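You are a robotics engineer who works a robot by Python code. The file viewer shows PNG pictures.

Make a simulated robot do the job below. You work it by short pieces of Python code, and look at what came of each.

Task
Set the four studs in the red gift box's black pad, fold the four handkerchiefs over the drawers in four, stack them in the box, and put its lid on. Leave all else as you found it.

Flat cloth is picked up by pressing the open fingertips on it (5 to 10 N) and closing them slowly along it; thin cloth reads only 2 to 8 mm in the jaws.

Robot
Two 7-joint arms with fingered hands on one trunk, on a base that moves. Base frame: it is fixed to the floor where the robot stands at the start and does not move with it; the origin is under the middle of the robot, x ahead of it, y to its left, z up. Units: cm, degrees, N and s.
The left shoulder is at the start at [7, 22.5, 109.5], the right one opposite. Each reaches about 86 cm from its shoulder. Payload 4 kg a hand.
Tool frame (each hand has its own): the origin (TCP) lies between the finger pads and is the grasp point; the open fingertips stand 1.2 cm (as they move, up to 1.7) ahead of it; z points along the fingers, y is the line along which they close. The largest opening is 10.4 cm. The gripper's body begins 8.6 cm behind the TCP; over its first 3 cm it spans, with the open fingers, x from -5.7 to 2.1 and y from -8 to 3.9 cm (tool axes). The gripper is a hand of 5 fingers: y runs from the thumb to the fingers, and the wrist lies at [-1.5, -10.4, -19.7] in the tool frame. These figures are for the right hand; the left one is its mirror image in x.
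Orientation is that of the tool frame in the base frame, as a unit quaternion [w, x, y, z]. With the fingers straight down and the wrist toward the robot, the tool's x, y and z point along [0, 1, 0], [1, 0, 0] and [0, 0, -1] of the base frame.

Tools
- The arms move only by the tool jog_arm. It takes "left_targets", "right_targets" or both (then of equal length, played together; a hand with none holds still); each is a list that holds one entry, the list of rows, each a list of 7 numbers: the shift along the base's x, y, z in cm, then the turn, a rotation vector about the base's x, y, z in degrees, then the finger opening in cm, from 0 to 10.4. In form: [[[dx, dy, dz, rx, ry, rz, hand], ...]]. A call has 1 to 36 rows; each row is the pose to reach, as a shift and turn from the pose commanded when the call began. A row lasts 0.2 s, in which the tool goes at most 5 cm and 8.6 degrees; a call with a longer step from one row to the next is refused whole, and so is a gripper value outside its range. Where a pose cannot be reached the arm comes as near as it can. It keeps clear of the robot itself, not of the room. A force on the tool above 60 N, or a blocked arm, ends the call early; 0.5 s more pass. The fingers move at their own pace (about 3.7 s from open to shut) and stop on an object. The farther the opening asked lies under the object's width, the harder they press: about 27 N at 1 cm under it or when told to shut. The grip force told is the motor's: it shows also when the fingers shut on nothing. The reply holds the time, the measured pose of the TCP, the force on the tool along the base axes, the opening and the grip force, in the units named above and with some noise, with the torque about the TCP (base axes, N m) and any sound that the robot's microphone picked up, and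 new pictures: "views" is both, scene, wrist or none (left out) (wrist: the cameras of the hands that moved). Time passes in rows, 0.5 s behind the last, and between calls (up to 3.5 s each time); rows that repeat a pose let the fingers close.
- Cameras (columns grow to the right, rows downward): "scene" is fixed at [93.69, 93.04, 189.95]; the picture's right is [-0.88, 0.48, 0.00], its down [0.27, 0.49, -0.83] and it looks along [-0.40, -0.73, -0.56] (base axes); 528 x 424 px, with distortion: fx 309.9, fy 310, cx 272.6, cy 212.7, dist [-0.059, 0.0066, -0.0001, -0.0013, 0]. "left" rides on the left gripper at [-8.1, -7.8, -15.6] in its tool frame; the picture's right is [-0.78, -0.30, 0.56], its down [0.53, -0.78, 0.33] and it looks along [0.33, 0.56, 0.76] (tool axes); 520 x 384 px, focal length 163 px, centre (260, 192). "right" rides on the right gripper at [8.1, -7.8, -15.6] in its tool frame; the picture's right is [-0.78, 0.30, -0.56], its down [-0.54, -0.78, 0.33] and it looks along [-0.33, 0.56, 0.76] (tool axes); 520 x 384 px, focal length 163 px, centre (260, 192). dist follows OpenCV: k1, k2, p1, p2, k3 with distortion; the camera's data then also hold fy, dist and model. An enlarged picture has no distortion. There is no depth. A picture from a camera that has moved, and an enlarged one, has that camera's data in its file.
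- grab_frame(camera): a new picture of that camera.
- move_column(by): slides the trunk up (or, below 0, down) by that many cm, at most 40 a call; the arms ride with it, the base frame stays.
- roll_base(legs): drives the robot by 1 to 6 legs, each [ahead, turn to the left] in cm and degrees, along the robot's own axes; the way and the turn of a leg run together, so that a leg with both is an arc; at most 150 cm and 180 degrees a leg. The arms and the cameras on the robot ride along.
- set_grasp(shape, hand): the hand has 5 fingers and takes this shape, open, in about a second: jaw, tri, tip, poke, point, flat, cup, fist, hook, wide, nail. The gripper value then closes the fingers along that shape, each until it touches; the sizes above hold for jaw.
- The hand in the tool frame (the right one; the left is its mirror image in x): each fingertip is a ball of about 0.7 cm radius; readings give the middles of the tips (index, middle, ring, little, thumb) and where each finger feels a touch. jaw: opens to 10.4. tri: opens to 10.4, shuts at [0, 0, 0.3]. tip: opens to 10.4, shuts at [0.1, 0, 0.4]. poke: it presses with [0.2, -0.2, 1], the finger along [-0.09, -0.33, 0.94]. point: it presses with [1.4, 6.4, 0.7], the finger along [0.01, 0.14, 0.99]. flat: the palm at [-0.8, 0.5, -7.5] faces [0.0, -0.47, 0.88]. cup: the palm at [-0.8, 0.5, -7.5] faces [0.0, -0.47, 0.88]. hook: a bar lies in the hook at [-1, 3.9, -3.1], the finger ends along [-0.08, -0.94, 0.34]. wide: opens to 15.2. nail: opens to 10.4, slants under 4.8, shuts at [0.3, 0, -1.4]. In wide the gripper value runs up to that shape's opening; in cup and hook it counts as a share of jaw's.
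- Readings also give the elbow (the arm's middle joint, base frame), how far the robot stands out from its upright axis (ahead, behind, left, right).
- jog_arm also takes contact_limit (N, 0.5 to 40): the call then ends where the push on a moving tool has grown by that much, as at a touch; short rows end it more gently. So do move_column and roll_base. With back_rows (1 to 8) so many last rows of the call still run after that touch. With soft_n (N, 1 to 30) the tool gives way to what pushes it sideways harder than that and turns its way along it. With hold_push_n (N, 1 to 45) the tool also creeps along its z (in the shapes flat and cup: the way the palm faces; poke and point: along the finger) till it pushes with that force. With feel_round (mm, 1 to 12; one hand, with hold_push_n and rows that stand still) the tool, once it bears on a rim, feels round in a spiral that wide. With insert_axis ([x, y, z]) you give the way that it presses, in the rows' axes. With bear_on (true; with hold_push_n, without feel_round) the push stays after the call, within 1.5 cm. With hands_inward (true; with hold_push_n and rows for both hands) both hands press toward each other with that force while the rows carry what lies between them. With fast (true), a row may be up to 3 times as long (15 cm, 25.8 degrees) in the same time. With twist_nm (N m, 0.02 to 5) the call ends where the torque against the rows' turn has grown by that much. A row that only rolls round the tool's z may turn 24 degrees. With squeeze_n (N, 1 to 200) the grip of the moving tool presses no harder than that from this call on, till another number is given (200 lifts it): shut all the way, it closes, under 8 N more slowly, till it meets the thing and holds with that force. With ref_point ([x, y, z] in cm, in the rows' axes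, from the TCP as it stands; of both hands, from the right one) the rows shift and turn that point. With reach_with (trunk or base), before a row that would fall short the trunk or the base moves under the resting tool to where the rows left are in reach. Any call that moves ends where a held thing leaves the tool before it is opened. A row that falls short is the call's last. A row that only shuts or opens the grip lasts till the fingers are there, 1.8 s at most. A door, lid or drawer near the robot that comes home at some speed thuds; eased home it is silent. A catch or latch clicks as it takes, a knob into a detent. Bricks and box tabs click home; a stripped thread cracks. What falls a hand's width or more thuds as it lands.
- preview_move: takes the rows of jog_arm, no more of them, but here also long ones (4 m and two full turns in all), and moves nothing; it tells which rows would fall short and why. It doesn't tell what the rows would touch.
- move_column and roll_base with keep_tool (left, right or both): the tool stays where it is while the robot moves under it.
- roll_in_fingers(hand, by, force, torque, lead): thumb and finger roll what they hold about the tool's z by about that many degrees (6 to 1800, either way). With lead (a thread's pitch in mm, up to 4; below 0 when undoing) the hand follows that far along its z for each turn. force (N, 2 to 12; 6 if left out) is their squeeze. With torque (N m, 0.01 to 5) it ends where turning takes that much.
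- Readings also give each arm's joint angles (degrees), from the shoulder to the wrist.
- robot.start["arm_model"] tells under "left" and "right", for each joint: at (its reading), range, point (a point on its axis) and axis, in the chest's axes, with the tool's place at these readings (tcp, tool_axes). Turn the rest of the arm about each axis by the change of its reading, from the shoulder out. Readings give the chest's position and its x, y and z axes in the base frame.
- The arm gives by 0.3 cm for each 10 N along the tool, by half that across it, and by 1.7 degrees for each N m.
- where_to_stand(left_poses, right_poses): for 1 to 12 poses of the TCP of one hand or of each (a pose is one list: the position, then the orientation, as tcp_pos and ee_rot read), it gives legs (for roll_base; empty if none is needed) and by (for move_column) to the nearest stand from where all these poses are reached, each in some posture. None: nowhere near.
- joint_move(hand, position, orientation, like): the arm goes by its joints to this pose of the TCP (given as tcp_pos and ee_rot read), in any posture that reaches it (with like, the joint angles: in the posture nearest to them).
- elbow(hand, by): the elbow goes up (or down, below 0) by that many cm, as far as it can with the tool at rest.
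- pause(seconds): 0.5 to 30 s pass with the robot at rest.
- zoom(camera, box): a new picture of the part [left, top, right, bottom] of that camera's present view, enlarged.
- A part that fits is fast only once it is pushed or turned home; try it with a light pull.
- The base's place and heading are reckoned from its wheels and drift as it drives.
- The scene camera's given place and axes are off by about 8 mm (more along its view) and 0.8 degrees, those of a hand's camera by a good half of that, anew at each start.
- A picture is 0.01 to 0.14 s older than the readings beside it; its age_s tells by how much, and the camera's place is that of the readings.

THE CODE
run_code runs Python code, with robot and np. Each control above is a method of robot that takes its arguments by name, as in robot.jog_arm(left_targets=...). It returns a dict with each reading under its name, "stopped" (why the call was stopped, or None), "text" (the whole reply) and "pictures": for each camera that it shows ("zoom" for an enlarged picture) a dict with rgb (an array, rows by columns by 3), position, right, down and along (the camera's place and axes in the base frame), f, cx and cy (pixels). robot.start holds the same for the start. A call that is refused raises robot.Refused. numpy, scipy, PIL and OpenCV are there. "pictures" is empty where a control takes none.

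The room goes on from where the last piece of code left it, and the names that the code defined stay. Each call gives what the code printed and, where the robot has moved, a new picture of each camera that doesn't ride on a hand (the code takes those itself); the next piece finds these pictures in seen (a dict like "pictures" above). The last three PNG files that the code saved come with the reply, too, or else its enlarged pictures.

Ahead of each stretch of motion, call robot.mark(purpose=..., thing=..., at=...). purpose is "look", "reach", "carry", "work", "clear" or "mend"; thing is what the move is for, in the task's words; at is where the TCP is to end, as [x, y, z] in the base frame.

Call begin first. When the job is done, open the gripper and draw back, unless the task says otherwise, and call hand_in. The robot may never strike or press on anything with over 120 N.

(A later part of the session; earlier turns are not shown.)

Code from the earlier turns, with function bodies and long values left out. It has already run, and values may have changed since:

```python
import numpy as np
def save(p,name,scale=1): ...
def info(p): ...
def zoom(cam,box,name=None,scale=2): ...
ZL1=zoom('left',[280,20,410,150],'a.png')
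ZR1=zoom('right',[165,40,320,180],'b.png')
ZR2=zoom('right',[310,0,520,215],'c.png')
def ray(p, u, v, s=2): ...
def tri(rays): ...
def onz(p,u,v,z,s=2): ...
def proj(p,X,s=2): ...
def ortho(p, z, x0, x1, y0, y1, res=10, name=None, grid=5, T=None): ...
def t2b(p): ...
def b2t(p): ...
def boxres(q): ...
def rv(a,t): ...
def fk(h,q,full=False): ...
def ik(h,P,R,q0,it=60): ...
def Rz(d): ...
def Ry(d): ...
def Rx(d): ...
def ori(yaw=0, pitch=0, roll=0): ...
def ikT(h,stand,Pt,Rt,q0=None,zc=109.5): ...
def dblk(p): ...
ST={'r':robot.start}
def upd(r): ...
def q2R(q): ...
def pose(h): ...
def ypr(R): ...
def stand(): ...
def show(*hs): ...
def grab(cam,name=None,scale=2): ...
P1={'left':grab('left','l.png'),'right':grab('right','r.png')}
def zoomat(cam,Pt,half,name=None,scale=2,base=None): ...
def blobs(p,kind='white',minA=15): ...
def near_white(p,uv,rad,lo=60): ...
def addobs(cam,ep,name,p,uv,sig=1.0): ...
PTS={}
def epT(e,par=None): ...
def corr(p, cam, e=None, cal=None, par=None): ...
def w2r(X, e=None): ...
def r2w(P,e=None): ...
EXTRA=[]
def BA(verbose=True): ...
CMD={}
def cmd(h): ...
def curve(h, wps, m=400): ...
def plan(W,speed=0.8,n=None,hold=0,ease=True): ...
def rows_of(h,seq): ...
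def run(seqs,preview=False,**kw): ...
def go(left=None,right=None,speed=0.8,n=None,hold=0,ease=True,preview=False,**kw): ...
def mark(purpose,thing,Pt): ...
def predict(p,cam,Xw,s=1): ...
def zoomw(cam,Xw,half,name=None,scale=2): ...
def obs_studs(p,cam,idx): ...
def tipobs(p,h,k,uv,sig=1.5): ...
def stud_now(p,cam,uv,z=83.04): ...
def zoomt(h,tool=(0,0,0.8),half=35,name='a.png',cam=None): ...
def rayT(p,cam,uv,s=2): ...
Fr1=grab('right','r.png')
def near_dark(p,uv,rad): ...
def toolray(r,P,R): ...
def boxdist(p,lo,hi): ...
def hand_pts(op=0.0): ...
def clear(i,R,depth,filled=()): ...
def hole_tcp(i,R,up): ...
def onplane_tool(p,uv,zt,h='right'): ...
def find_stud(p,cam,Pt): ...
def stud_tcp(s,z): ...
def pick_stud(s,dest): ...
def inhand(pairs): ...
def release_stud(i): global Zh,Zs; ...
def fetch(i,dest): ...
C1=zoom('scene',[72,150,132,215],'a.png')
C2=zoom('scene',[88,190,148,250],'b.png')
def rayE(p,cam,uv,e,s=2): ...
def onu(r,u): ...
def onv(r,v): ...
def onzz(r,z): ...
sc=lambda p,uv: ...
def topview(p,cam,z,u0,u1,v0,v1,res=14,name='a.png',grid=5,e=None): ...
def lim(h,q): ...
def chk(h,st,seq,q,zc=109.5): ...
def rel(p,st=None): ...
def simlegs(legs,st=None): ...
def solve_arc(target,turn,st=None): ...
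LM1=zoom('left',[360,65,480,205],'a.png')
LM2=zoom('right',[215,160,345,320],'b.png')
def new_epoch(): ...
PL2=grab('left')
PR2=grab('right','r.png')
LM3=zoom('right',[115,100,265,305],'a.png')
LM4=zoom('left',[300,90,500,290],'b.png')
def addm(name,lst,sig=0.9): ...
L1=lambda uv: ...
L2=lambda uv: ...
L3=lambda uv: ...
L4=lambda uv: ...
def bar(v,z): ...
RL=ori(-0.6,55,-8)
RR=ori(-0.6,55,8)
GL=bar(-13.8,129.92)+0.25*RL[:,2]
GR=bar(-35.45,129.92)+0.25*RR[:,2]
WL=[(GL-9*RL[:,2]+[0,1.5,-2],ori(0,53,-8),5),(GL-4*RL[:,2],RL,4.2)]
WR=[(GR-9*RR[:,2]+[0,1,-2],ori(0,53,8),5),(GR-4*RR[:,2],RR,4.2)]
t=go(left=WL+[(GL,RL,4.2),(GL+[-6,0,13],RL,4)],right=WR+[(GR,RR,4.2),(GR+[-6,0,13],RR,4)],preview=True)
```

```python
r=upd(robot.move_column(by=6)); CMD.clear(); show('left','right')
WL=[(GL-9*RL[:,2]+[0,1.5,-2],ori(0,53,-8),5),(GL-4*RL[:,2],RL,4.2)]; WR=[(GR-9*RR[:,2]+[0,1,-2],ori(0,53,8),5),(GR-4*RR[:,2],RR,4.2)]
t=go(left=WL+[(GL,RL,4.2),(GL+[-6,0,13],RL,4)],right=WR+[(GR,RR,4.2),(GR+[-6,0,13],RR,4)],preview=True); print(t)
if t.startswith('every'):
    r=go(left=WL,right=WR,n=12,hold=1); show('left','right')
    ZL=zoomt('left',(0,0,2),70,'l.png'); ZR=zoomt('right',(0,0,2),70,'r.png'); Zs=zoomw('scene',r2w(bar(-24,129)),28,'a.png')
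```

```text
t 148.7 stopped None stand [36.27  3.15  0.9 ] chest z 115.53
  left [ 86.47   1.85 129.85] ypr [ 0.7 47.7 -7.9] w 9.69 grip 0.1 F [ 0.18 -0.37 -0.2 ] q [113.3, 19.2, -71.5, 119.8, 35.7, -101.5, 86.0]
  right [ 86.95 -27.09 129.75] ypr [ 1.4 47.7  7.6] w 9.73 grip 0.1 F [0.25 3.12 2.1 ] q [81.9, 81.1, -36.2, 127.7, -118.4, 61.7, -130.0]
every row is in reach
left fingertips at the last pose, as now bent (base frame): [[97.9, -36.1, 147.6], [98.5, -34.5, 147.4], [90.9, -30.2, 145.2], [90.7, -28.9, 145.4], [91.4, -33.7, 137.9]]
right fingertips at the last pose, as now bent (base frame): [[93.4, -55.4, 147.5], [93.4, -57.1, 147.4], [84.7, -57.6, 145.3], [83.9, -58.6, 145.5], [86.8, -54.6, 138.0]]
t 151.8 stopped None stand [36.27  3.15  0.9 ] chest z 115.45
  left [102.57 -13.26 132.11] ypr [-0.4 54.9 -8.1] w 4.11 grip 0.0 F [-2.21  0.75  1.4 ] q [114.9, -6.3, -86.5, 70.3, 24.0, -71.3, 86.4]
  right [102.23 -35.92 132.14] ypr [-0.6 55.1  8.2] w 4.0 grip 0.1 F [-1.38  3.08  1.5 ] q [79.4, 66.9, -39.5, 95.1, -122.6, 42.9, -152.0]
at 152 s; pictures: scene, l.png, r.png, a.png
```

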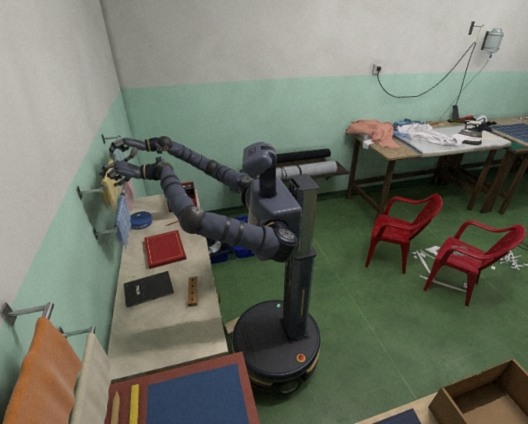

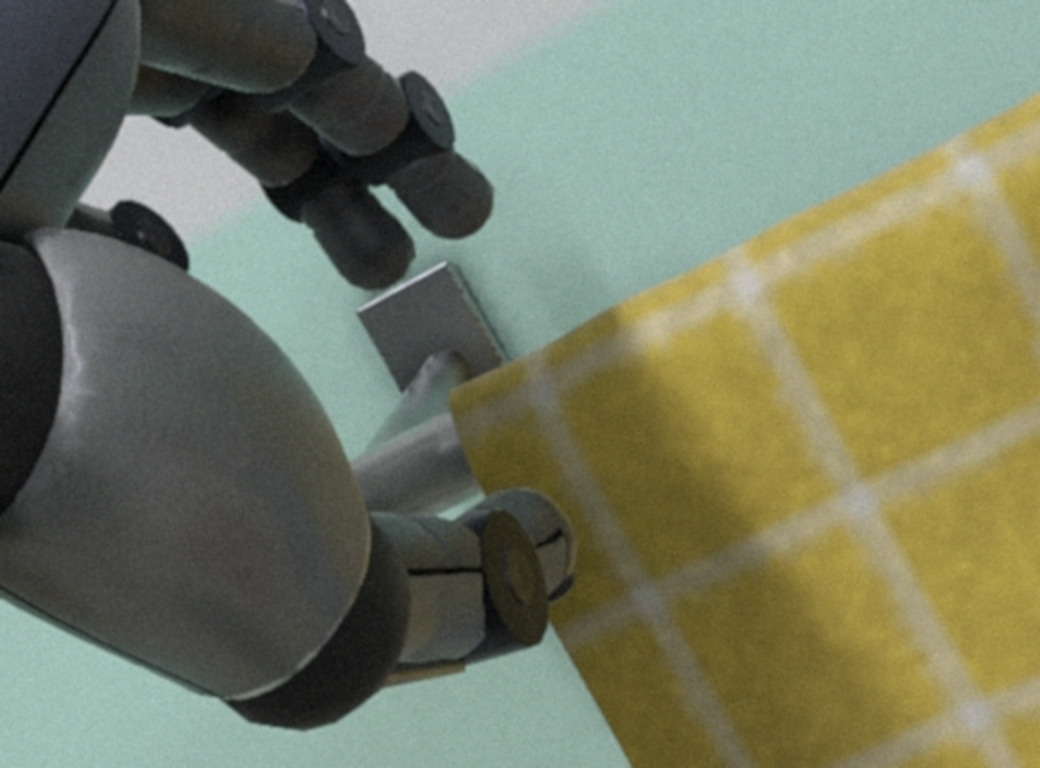

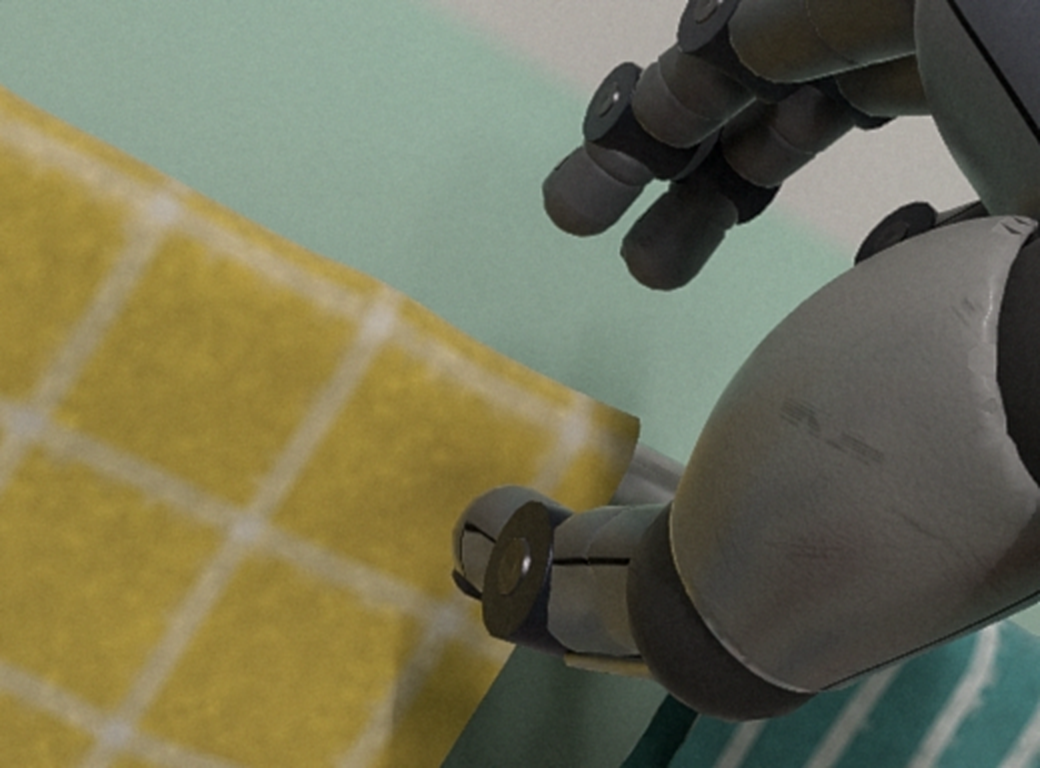

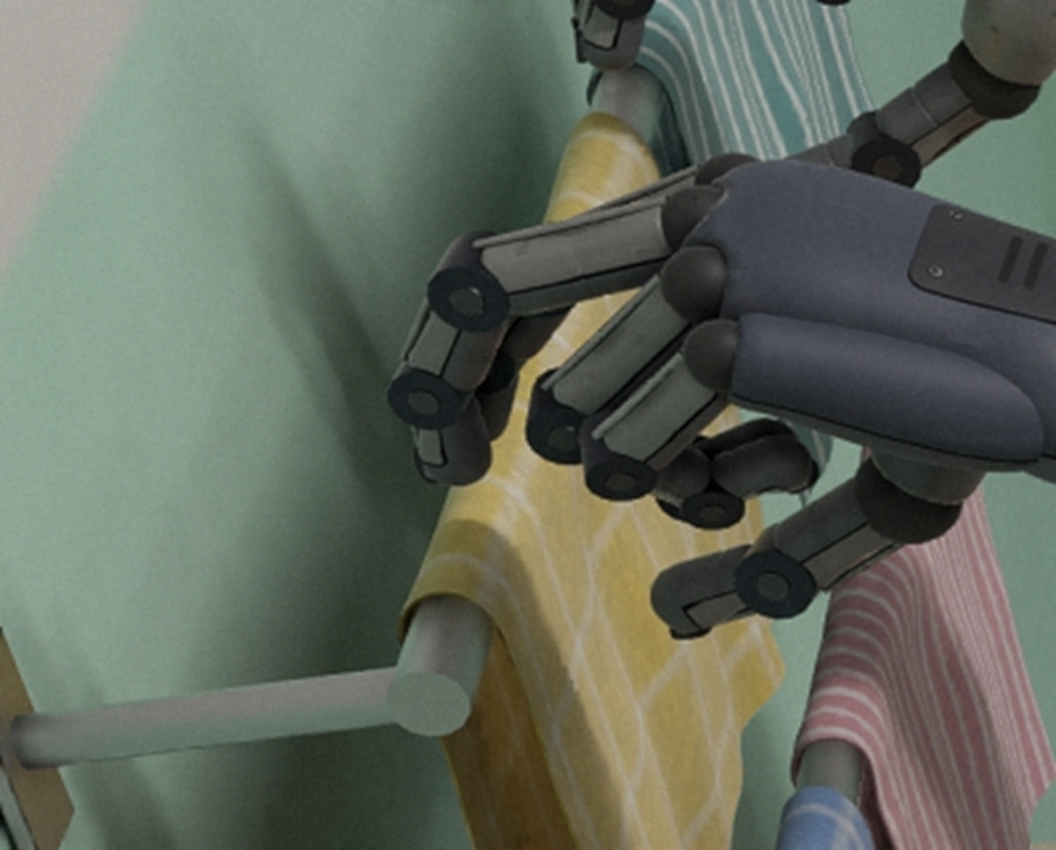

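```python
def bar_resid(p,cam,uvs,z,rad=1.0):
    a,b=bar(0,z),bar(-60,z); ax=(b-a)/np.linalg.norm(b-a); out=[]
    for uv in uvs:
        o,d=rayT(p,cam,uv); n=np.cross(ax,d); n/=np.linalg.norm(n); n*=np.sign(n[2]); out.append(round(float((o-a)@n),2))
    return out
print('left top sil',bar_resid(ZL,'left',[(455,388),(740,247),(1035,97)],129.92),'bar',bar_resid(ZL,'left',[(452,415),(484,494)],129.92))
print('right top sil',bar_resid(ZR,'right',[(638,417),(385,285),(5,88)],129.92),'bar',bar_resid(ZR,'right',[(640,445)],129.92))
print(tri([rayT(ZL,'left',(452,392)),rayT(Zs,'scene',(445,595))]),tri([rayT(ZR,'right',(639,420)),rayT(Zs,'scene',(605,113))]))
```

```text
left top sil [1.2, 1.13, 1.12] bar [0.79, -0.72]
right top sil [1.23, 1.19, 1.12] bar [0.8]
(array([105.47, -11.96, 131.  ]), array([0.13, 0.13])) (array([105.14, -38.25, 131.1 ]), array([0.07, 0.07]))
at 152 s; pictures: none, as the robot has not moved
```

```python
GL=bar(-14.0,129.94)+0.25*RL[:,2]; GR=bar(-35.7,129.94)+0.25*RR[:,2]
r=go(left=[(GL,RL,3.6)],right=[(GR,RR,3.6)],n=6); show('left','right')
r=go(left=[(None,None,0)],right=[(None,None,0)],n=1,hold=3,squeeze_n=5); show('left','right')
def fing(*hs):
    for h in hs: print(' ',h,ST['r'][h+'_fingertips'],LAST.get(h+'_touch'))
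_upd=upd
LAST=r
def upd(r):
    global LAST
    LAST=r; return _upd(r)
fing('left','right')
ZL=zoomt('left',(0,0,1),70,'l.png'); ZR=zoomt('right',(0,0,1),70,'r.png'); Zs=zoomw('scene',r2w(bar(-15,126)),28,'a.png')
```

```text
t 153.4 stopped None stand [36.27  3.15  0.9 ] chest z 115.45
  left [105.77 -14.02 129.88] ypr [-0.3 54.8 -8.2] w 3.63 grip 0.1 F [-1.31 -0.08  0.9 ] q [111.5, -9.1, -87.9, 63.0, 21.0, -66.2, 86.6]
  right [105.45 -35.63 129.87] ypr [-0.6 55.1  8.2] w 3.51 grip 0.0 F [-0.38  3.7   0.4 ] q [77.7, 63.3, -40.9, 90.8, -125.4, 39.2, -152.8]
t 156.1 stopped None stand [36.27  3.15  0.9 ] chest z 115.45
  left [105.89 -13.9  130.  ] ypr [-0.1 54.9 -8.4] w 0.11 grip 5.2 F [2.01 0.64 4.6 ] q [111.6, -9.1, -87.8, 62.8, 20.9, -66.1, 86.7]
  right [105.59 -35.64 130.03] ypr [-0.8 55.2  8.3] w 0.41 grip 5.1 F [2.49 2.68 4.7 ] q [77.9, 63.1, -40.9, 90.5, -125.4, 39.2, -152.9]
  left [[-0.96, 1.16, 0.57], [0.95, 1.13, 0.63], [2.54, -0.65, -6.31], [3.69, -0.62, -6.8], [-0.05, -1.54, 0.38]] [[-0.92, 0.56, 0.24], None, None, None, [0.01, -0.86, 0.24]]
  right [[1.02, 1.24, 0.65], [-0.87, 1.17, 0.63], [-2.58, -0.61, -6.44], [-3.66, -0.57, -6.86], [0.07, -1.49, 0.45]] [[0.98, 0.71, 0.41], [-0.75, 0.73, 0.24], None, None, [0.03, -0.76, 0.14]]
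at 156 s; pictures: scene, l.png, r.png, a.png
```

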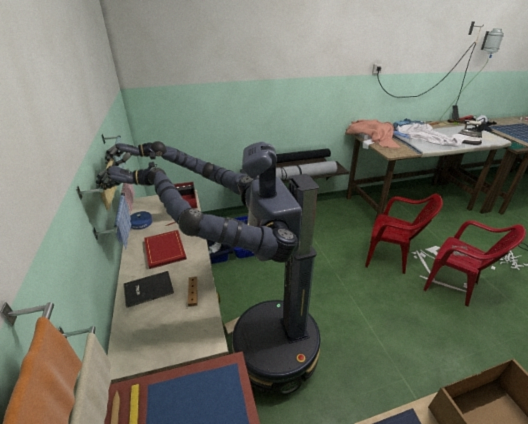

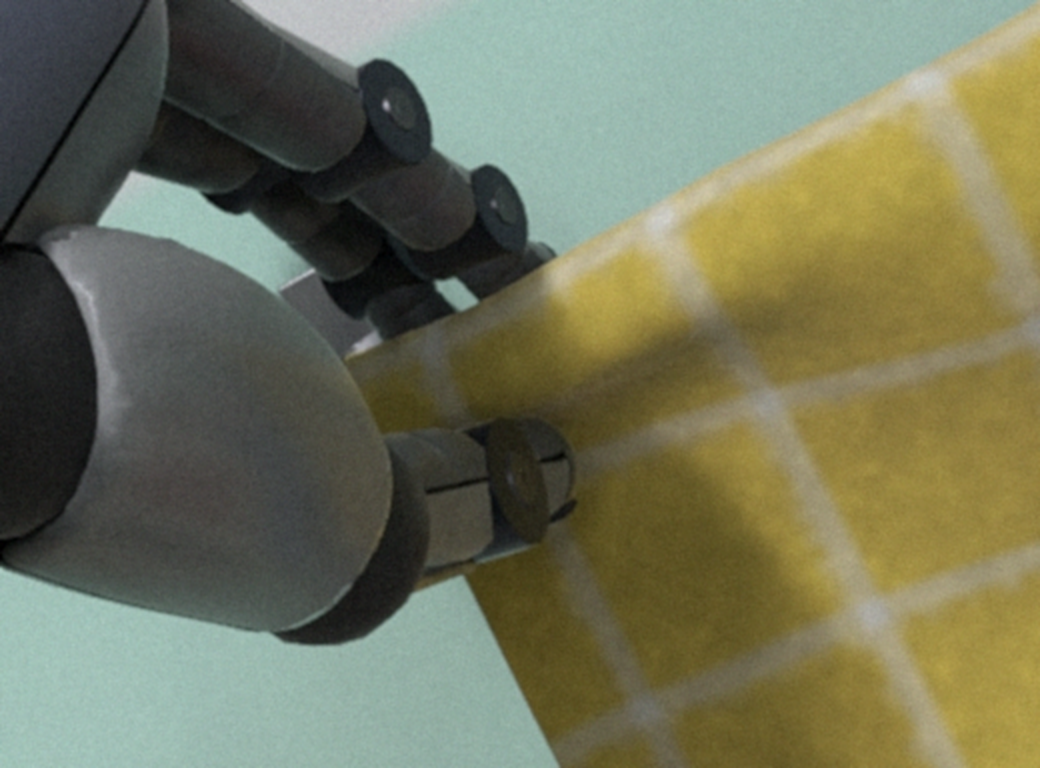

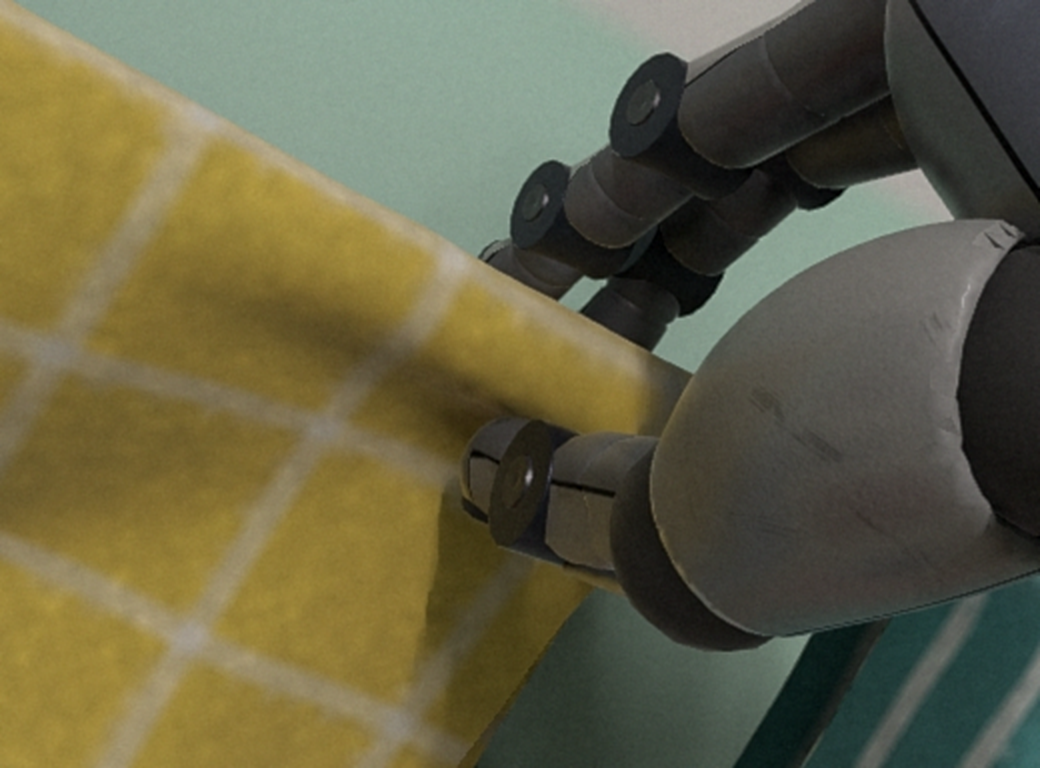

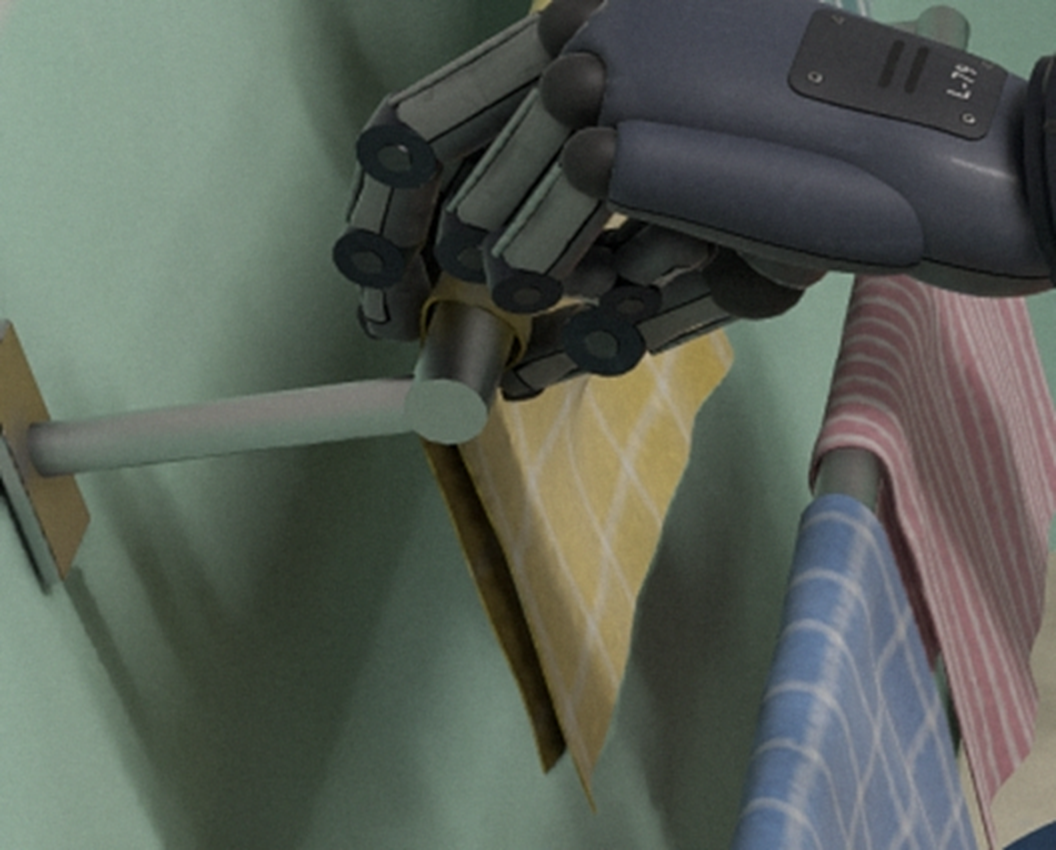

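```python
mark('carry','yellow handkerchief',[85,13,83])
r=go(left=[(GL-3*RL[:,2],RL,0)],right=[(GR-3*RR[:,2],RR,0)],n=14,ease=False); show('left','right'); fing('left','right')
ZL=zoomt('left',(0,0,1),70,'l.png'); ZR=zoomt('right',(0,0,1),70,'r.png'); Zs=zoomw('scene',r2w(bar(-15,126)),28,'a.png')
```

```text
t 159.7 stopped None stand [36.27  3.15  0.9 ] chest z 115.44
  left [103.37 -13.55 131.59] ypr [-0.3 55.1 -8.3] w 0.07 grip 5.4 F [-1.6  -0.65  0.  ] q [114.2, -7.2, -87.2, 68.4, 23.1, -69.8, 86.7]
  right [103.03 -35.99 131.58] ypr [-0.6 55.1  8.2] w 0.26 grip 5.0 F [-0.5   5.21  2.  ] q [78.9, 66.1, -39.8, 93.9, -123.0, 41.8, -152.5]
  left [[-0.84, 0.51, 0.48], [0.93, 0.36, 0.35], [2.52, -0.49, -6.43], [3.69, -0.62, -6.8], [-0.08, -0.77, 0.18]] None
  right [[0.75, 0.49, 0.38], [-0.96, 0.55, 0.23], [-2.44, -0.5, -6.42], [-3.66, -0.57, -6.86], [-0.02, -0.79, 0.27]] None
at 161 s; pictures: scene, l.png, r.png, a.png
```

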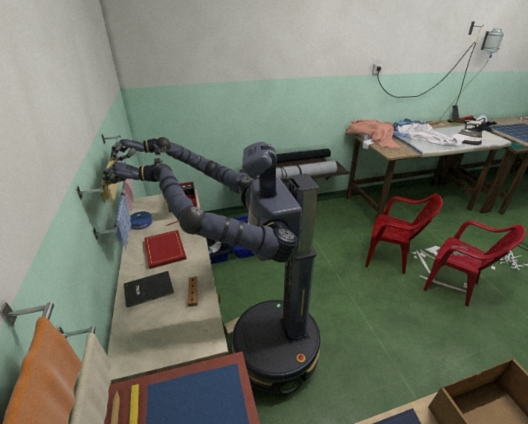

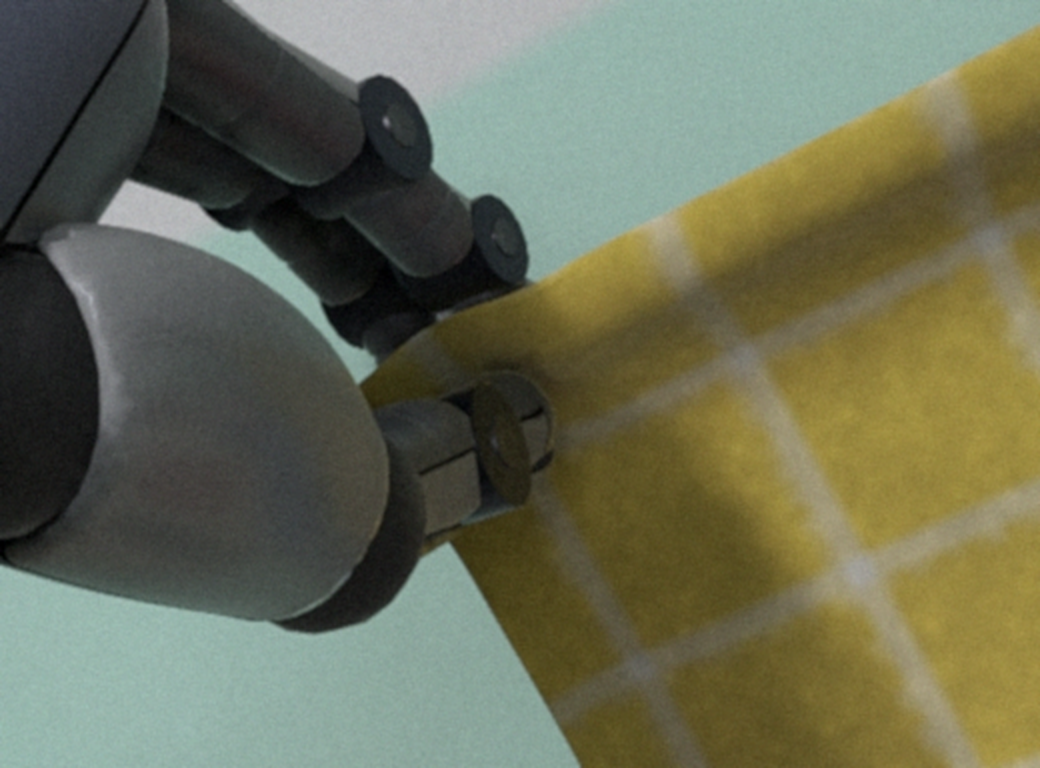

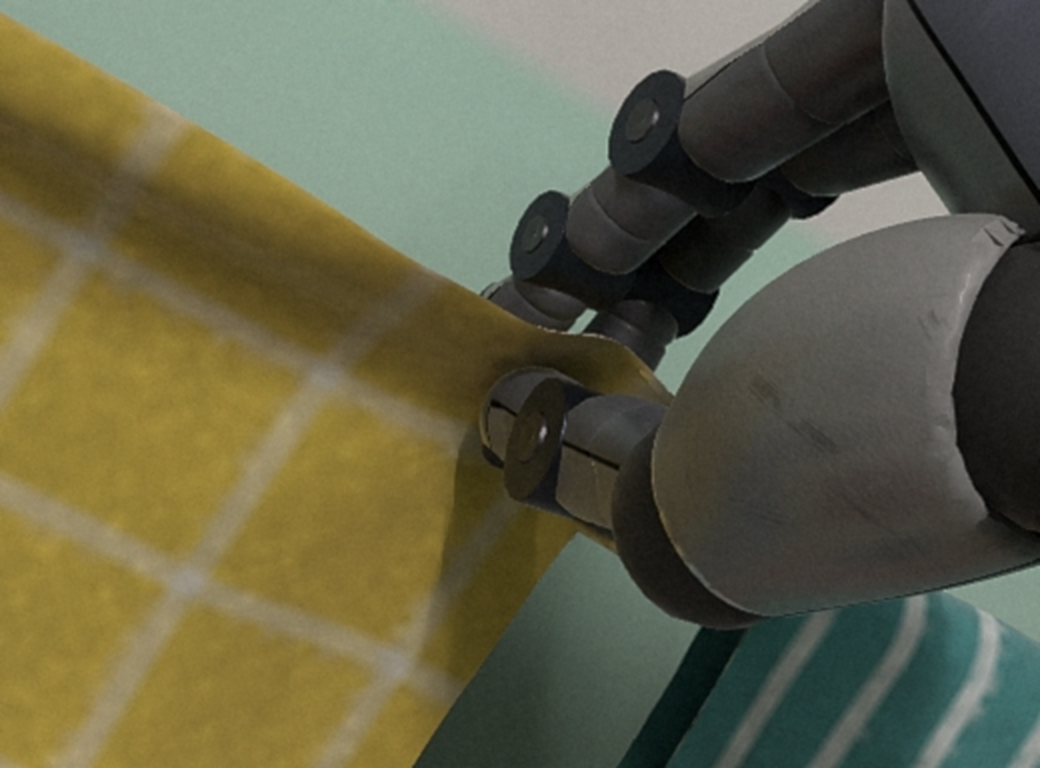

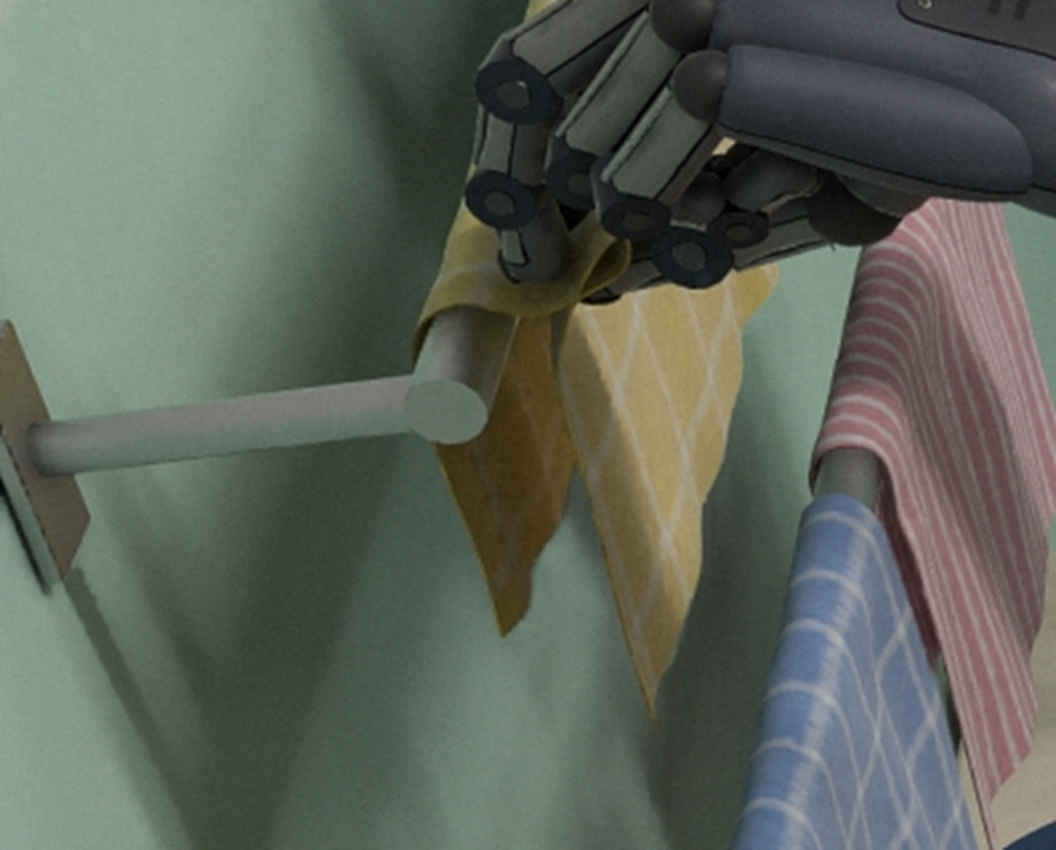

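```python
PL_,_,_=cmd('left'); PR_,_,_=cmd('right')
def both(c,yaw=0,pitch=30,sep=21.9,w=0,roll=8):
    c=np.array(c,float); d=Rz(yaw)@np.array([0,sep/2,0])
    return (c+d,ori(yaw,pitch,-roll),w),(c-d,ori(yaw,pitch,roll),w)
def go2(ws,**kw): return go(left=[w[0] for w in ws],right=[w[1] for w in ws],**kw)
c0=(PL_+PR_)/2; print(c0,np.linalg.norm(PL_-PR_))
SEP=22.3
ws=[both(c0+[-2,0,6],-.6,52,SEP),both(c0+[-6,1,10.5],0,48,SEP),both(c0+[-12,6,7],0,40,SEP)]
t=go2(ws,preview=True); print(t)
if t.startswith('every'):
    r=go2(ws,speed=0.35,hold=1,squeeze_n=10); show('left','right'); fing('left','right')
    ZL=grab('left','l.png'); ZR=grab('right','r.png'); Zs=zoomw('scene',r2w(pose('left')[0]+[0,-4,-6]),32,'a.png')
```

```text
[103.22 -24.83 131.5 ] 22.466629941841823
every row is in reach
left fingertips at the last pose, as now bent (base frame): [[87.9, -27.5, 138.6], [88.4, -25.9, 138.5], [84.1, -22.4, 142.9], [84.1, -21.1, 143.0], [87.1, -26.5, 137.9]]
right fingertips at the last pose, as now bent (base frame): [[83.6, -47.6, 138.7], [83.3, -49.3, 138.8], [78.0, -50.8, 142.9], [77.5, -51.9, 143.1], [82.5, -48.2, 138.0]]
t 164.5 stopped None stand [36.27  3.15  0.9 ] chest z 115.48
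  left [ 91.2   -7.7  138.57] ypr [-0.3 40.1 -7.9] w 0.0 grip 10.1 F [-0.87  0.22  1.3 ] q [134.7, 3.8, -84.6, 82.3, 59.1, -81.1, 81.8]
  right [ 91.24 -29.92 138.61] ypr [-0.6 40.2  8.6] w 0.04 grip 9.5 F [1.19 1.59 2.7 ] q [102.0, 61.7, -40.5, 101.2, -113.1, 80.6, -146.8]
  left [[-0.84, 0.51, 0.48], [0.93, 0.36, 0.35], [2.5, -0.36, -6.55], [3.68, -0.47, -7.01], [0.04, -0.68, 0.29]] None
  right [[0.78, 0.31, 0.49], [-0.85, 0.46, 0.18], [-2.53, -0.36, -6.46], [-3.72, -0.41, -7.04], [0.05, -0.77, 0.19]] None
at 166 s; pictures: scene, l.png, r.png, a.png
```

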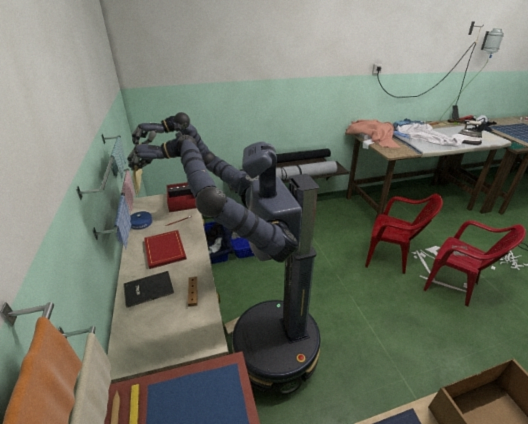

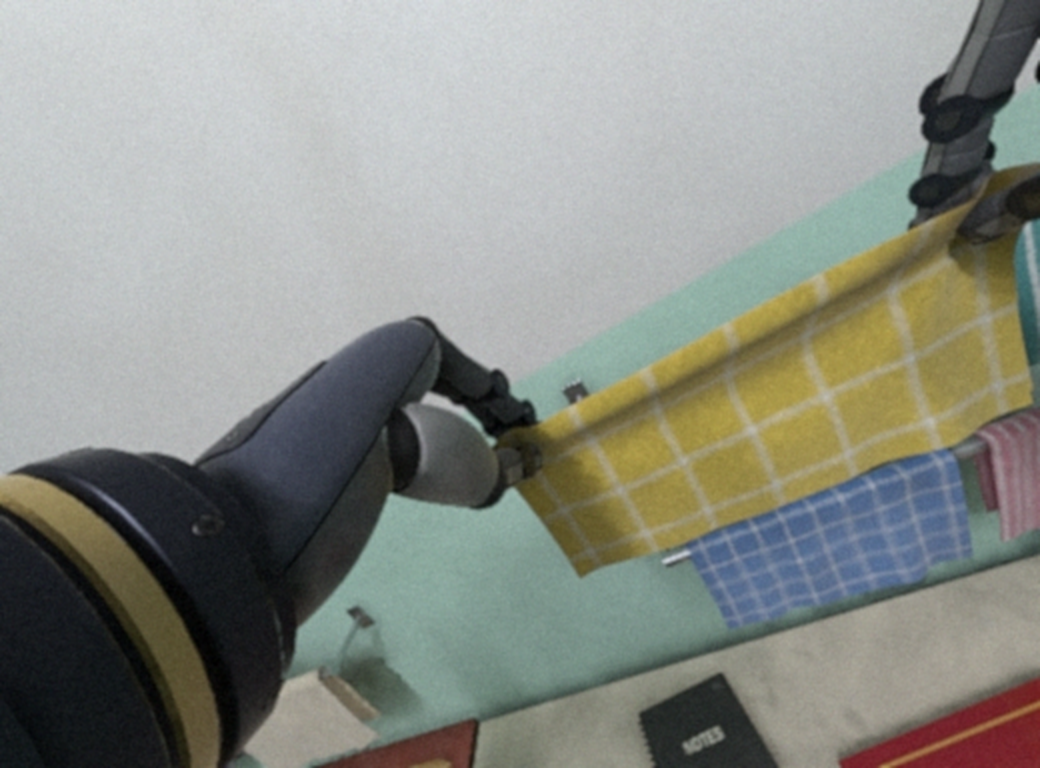

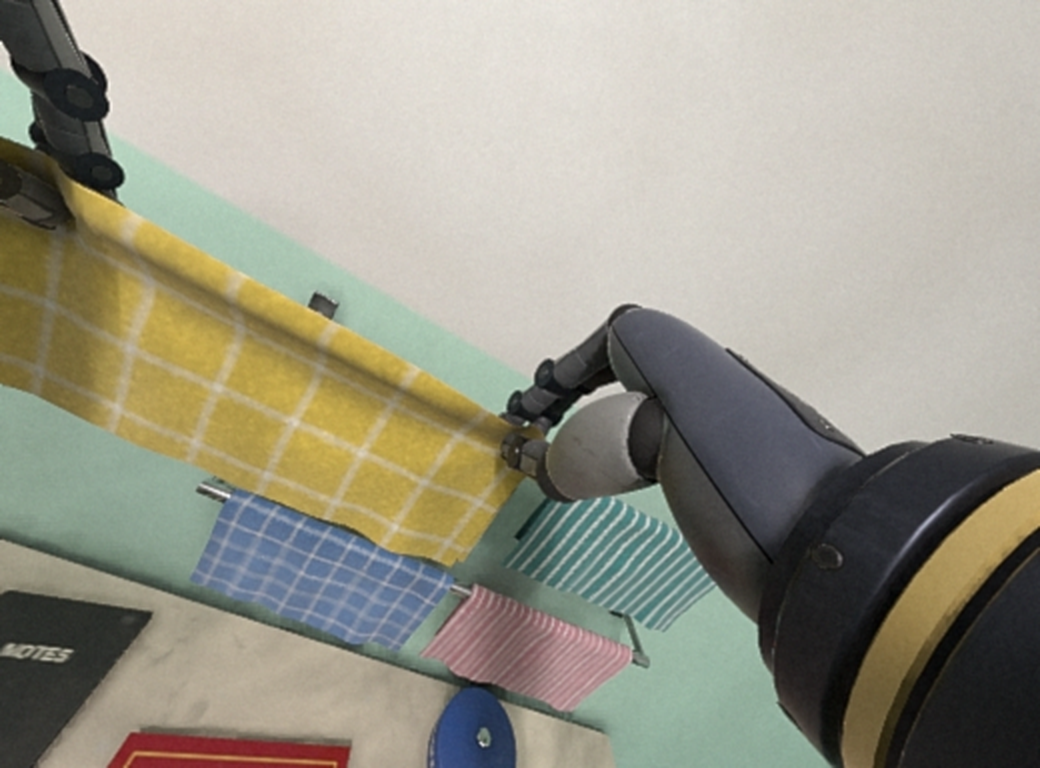

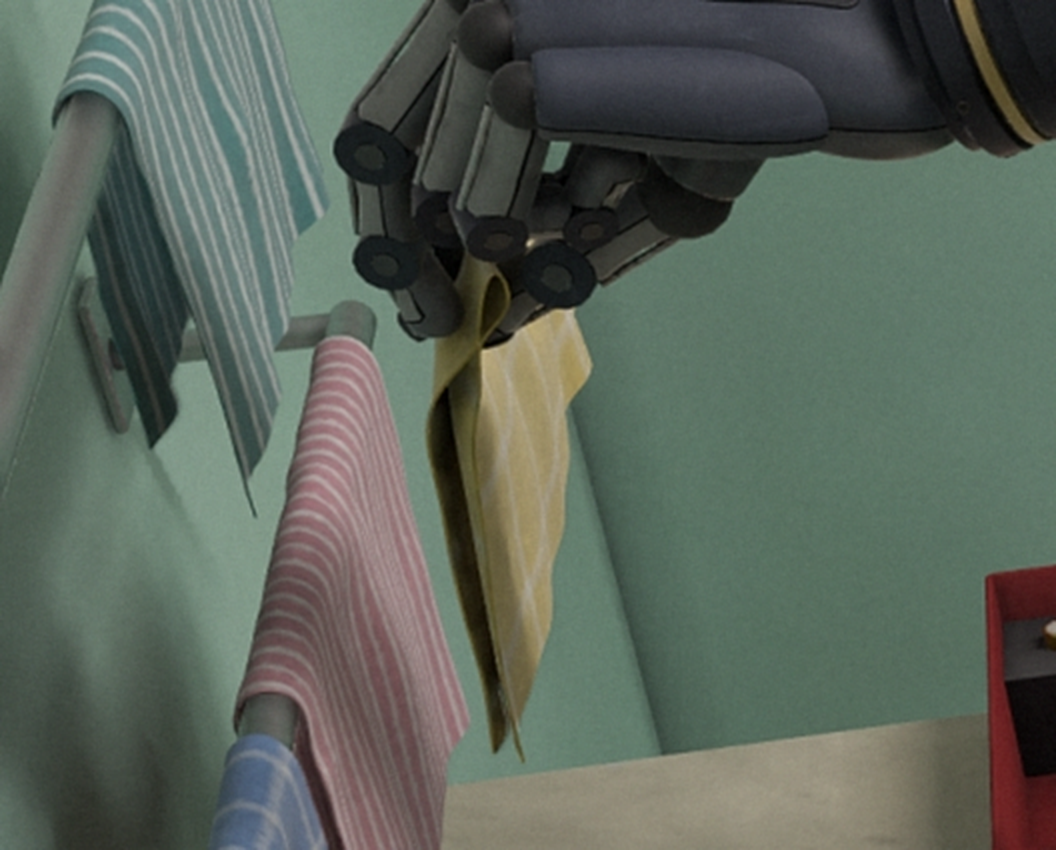

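```python
LD=zoom('scene',[135,220,197,275],'a.png'); LD2=zoom('right',[50,340,190,384],'b.png')
```

```text
at 166 s; pictures: a.png, b.png
```

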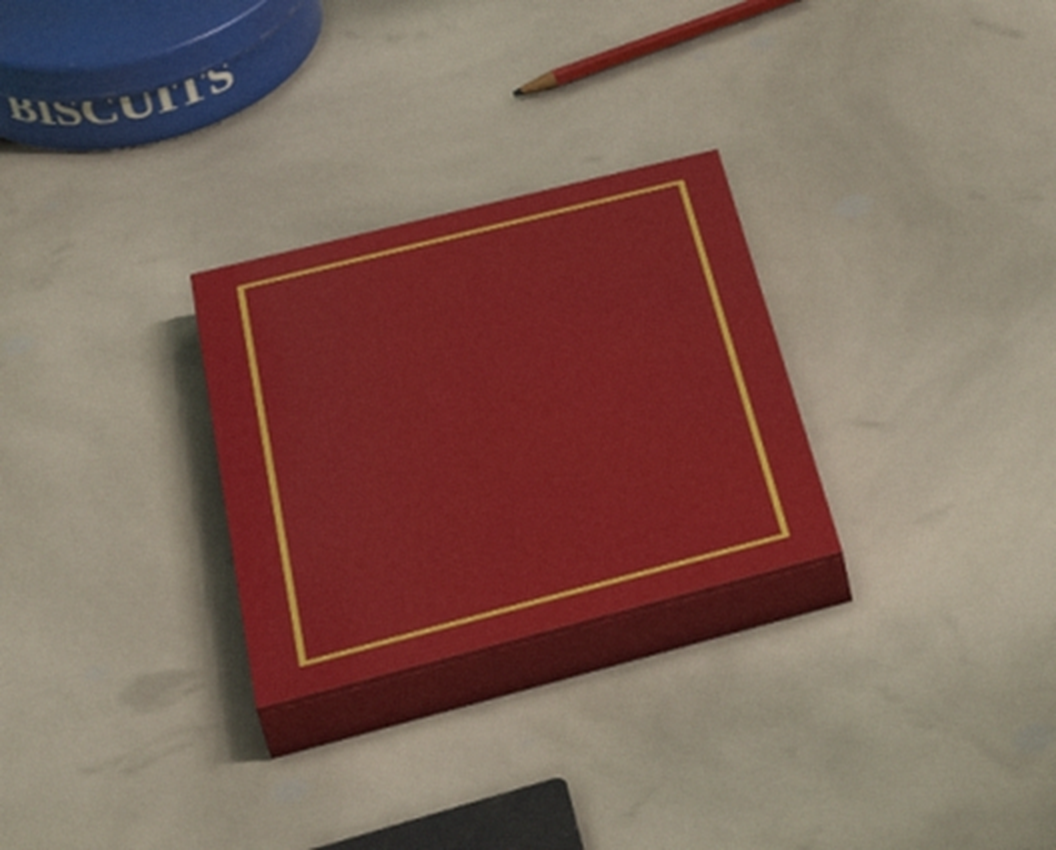

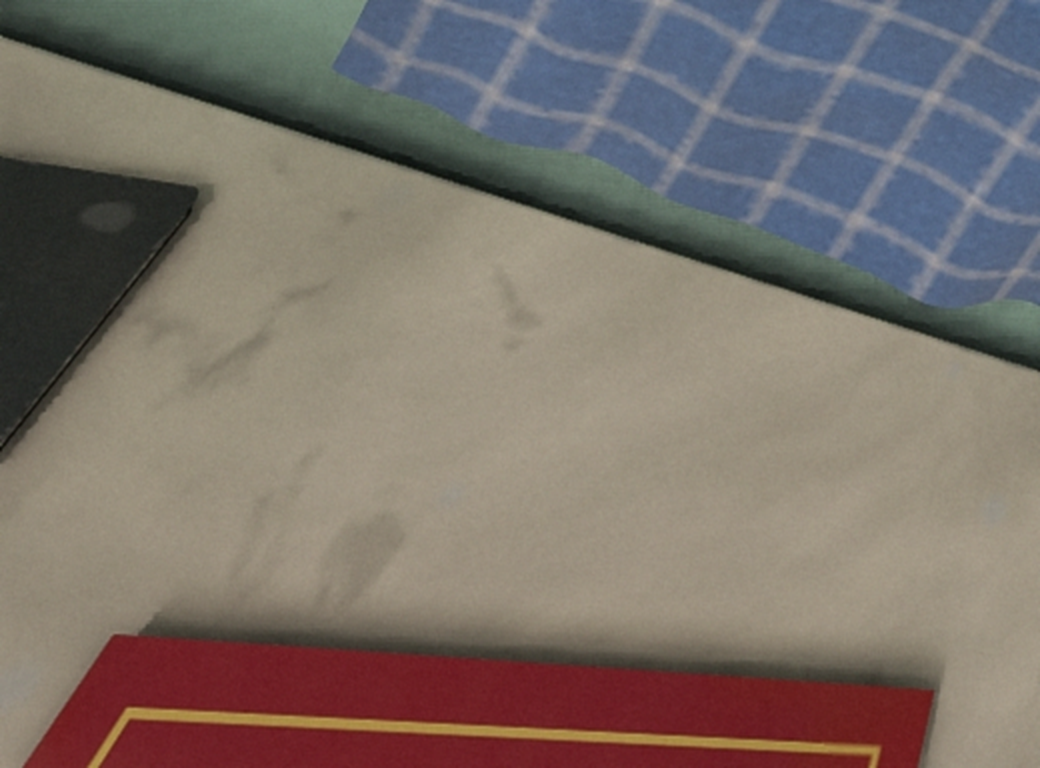

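```python
addm('lidFL',[('scene',0,LD,(257,710)),('right',2,LD2,(113,635)),('right',0,ZR1,(787,482)),('left',0,ZL1,(724,46))])
addm('lidFR',[('scene',0,LD,(191,275)),('right',2,LD2,(934,690)),('right',1,Fr1,(280,75))])
addm('lidNR',[('scene',0,LD,(718,150)),('right',1,Fr1,(86,187))])
addm('lidNL',[('scene',0,LD,(840,553)),('right',1,P1['right'],(479,411))])
EXTRA.append(lambda cal,ep,pt:[(pt[n][2]-pt['lidFL'][2])/.02 for n in('lidFR','lidNR','lidNL')]+list((pt['lidFL']-pt['lidFR']+pt['lidNR']-pt['lidNL'])/.03))
_=BA(False)
def lidpose():
    c={n:w2r(PTS['lid'+n]) for n in('FL','FR','NR','NL')}; C=np.mean(list(c.values()),0); d=c['FL']+c['NL']-c['FR']-c['NR']; e=c['FL']+c['FR']-c['NL']-c['NR']
    return C,np.degrees(np.arctan2(-d[0],d[1])),np.linalg.norm(d)/2,np.linalg.norm(e)/2
print(lidpose(),onzz(sc(LD,(851,600)),80.15),w2r(PTS['lidNL']))
LC,LY,_,_=lidpose()
for hd_ in(0.9,-6,-12):
    st=np.r_[stand()[:2],hd_]; print(hd_)
    for k,h in enumerate(('left','right')):
        f=lambda du,z,p:both(LC+Rz(LY)@np.array([du,0,z]),LY,p,SEP)[k][:2]
        chk(h,st,[('a',*f(7,12,25)),('b',*f(-4.5,2,20)),('b0',*f(-4.5,2,0)),('c',*f(-7,12,0)),('d',*f(4.5,2,-15))]+([('pin',LC+[0,0,1],ori(LY-90)),('boxfar',(77.8,-79,93),ori(-90)),('boxfar2',(77.8,-78,82),ori(-90)),('boxnear',(77.8,-69,82),ori(-90))] if k else []),ST['r'][h+'_joint angles'],113)
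```

```text
(array([ 90.26, -28.02,  82.23]), np.float64(6.690439232815603), np.float64(24.355357189311416), np.float64(18.690227317182792)) [ 79.56 -16.94  80.15] [ 79.56 -17.03  82.23]
0.9
   left a:9/74 b:8/84 b0:9/80 c:8/86 d:5/49
   right a:6/95 b:34/108 b0:4/101 c:4/108 d:X2 pin:15/97 boxfar:41/52 boxfar2:46/51 boxnear:37/77
-6
   left a:18/82 b:12/90 b0:17/86 c:16/92 d:17/61
   right a:5/90 b:19/104 b0:5/97 c:5/104 d:X3 pin:19/90 boxfar:44/47 boxfar2:44/46 boxnear:36/73
-12
   left a:22/88 b:9/95 b0:19/92 c:21/97 d:26/69
   right a:3/85 b:20/100 b0:4/93 c:5/100 d:X4 pin:21/84 boxfar:39/41 boxfar2:37/39 boxnear:37/69
at 166 s; pictures: none, as the robot has not moved
```

```python
def onlid(du,z,p,w=0,dv=0): return both(LC+Rz(LY)@np.array([du,dv,z]),LY,p,SEP,w)
mark('carry','yellow handkerchief',onlid(-4.3,1.9,20)[1][0])
ws1=[onlid(6,30,34),onlid(8.3,13,28)]
ws2=[onlid(6.6,10.6,27),onlid(1,5.8,23),onlid(-4.3,1.9,20)]
t=go2(ws1+ws2,preview=True); print(t)
if t.startswith('every'):
    r=go2(ws1,speed=0.6,hold=1); show('left','right')
    if not r['stopped']:
        r=go2(ws2,n=14); show('left','right')
    ZL=grab('left','l.png'); ZR=grab('right','r.png'); Zs=zoomw('scene',r2w(LC),34,'a.png')
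```

```text
every row is in reach
left fingertips at the last pose, as now bent (base frame): [[79.5, -35.6, 84.1], [79.8, -34.0, 83.9], [77.0, -31.1, 89.9], [76.9, -29.9, 90.1], [78.6, -34.7, 83.7]]
right fingertips at the last pose, as now bent (base frame): [[77.5, -56.1, 84.1], [77.4, -57.8, 84.1], [74.2, -60.1, 89.8], [73.9, -61.3, 90.1], [76.4, -56.9, 83.8]]
t 169.9 stopped None stand [36.27  3.15  0.9 ] chest z 115.48
  left [ 97.2  -15.95  95.31] ypr [ 6.8 28.2 -8.1] w 0.0 grip 9.9 F [-0.17  0.78  0.2 ] q [78.2, -13.2, -91.5, 73.2, 13.0, -85.1, 98.0]
  right [ 99.75 -38.1   95.31] ypr [ 6.4 28.2  8.1] w 0.04 grip 10.0 F [-0.25  2.61  1.3 ] q [53.6, 78.0, -61.2, 94.4, -104.5, 18.0, -164.6]
t 173.2 stopped None stand [36.27  3.15  0.9 ] chest z 115.44
  left [ 84.71 -17.41  84.19] ypr [ 6.8 20.3 -8. ] w 0.0 grip 9.9 F [-0.04 -1.24 -0.4 ] q [57.2, -14.9, -91.9, 82.8, -0.1, -96.3, 99.8]
  right [ 87.23 -39.53  84.22] ypr [ 6.9 20.1  8.2] w 0.0 grip 10.0 F [ 0.4   1.01 -0.5 ] q [39.7, 91.2, -71.6, 106.0, -163.0, 3.5, -104.6]
at 175 s; pictures: scene, l.png, r.png, a.png
```

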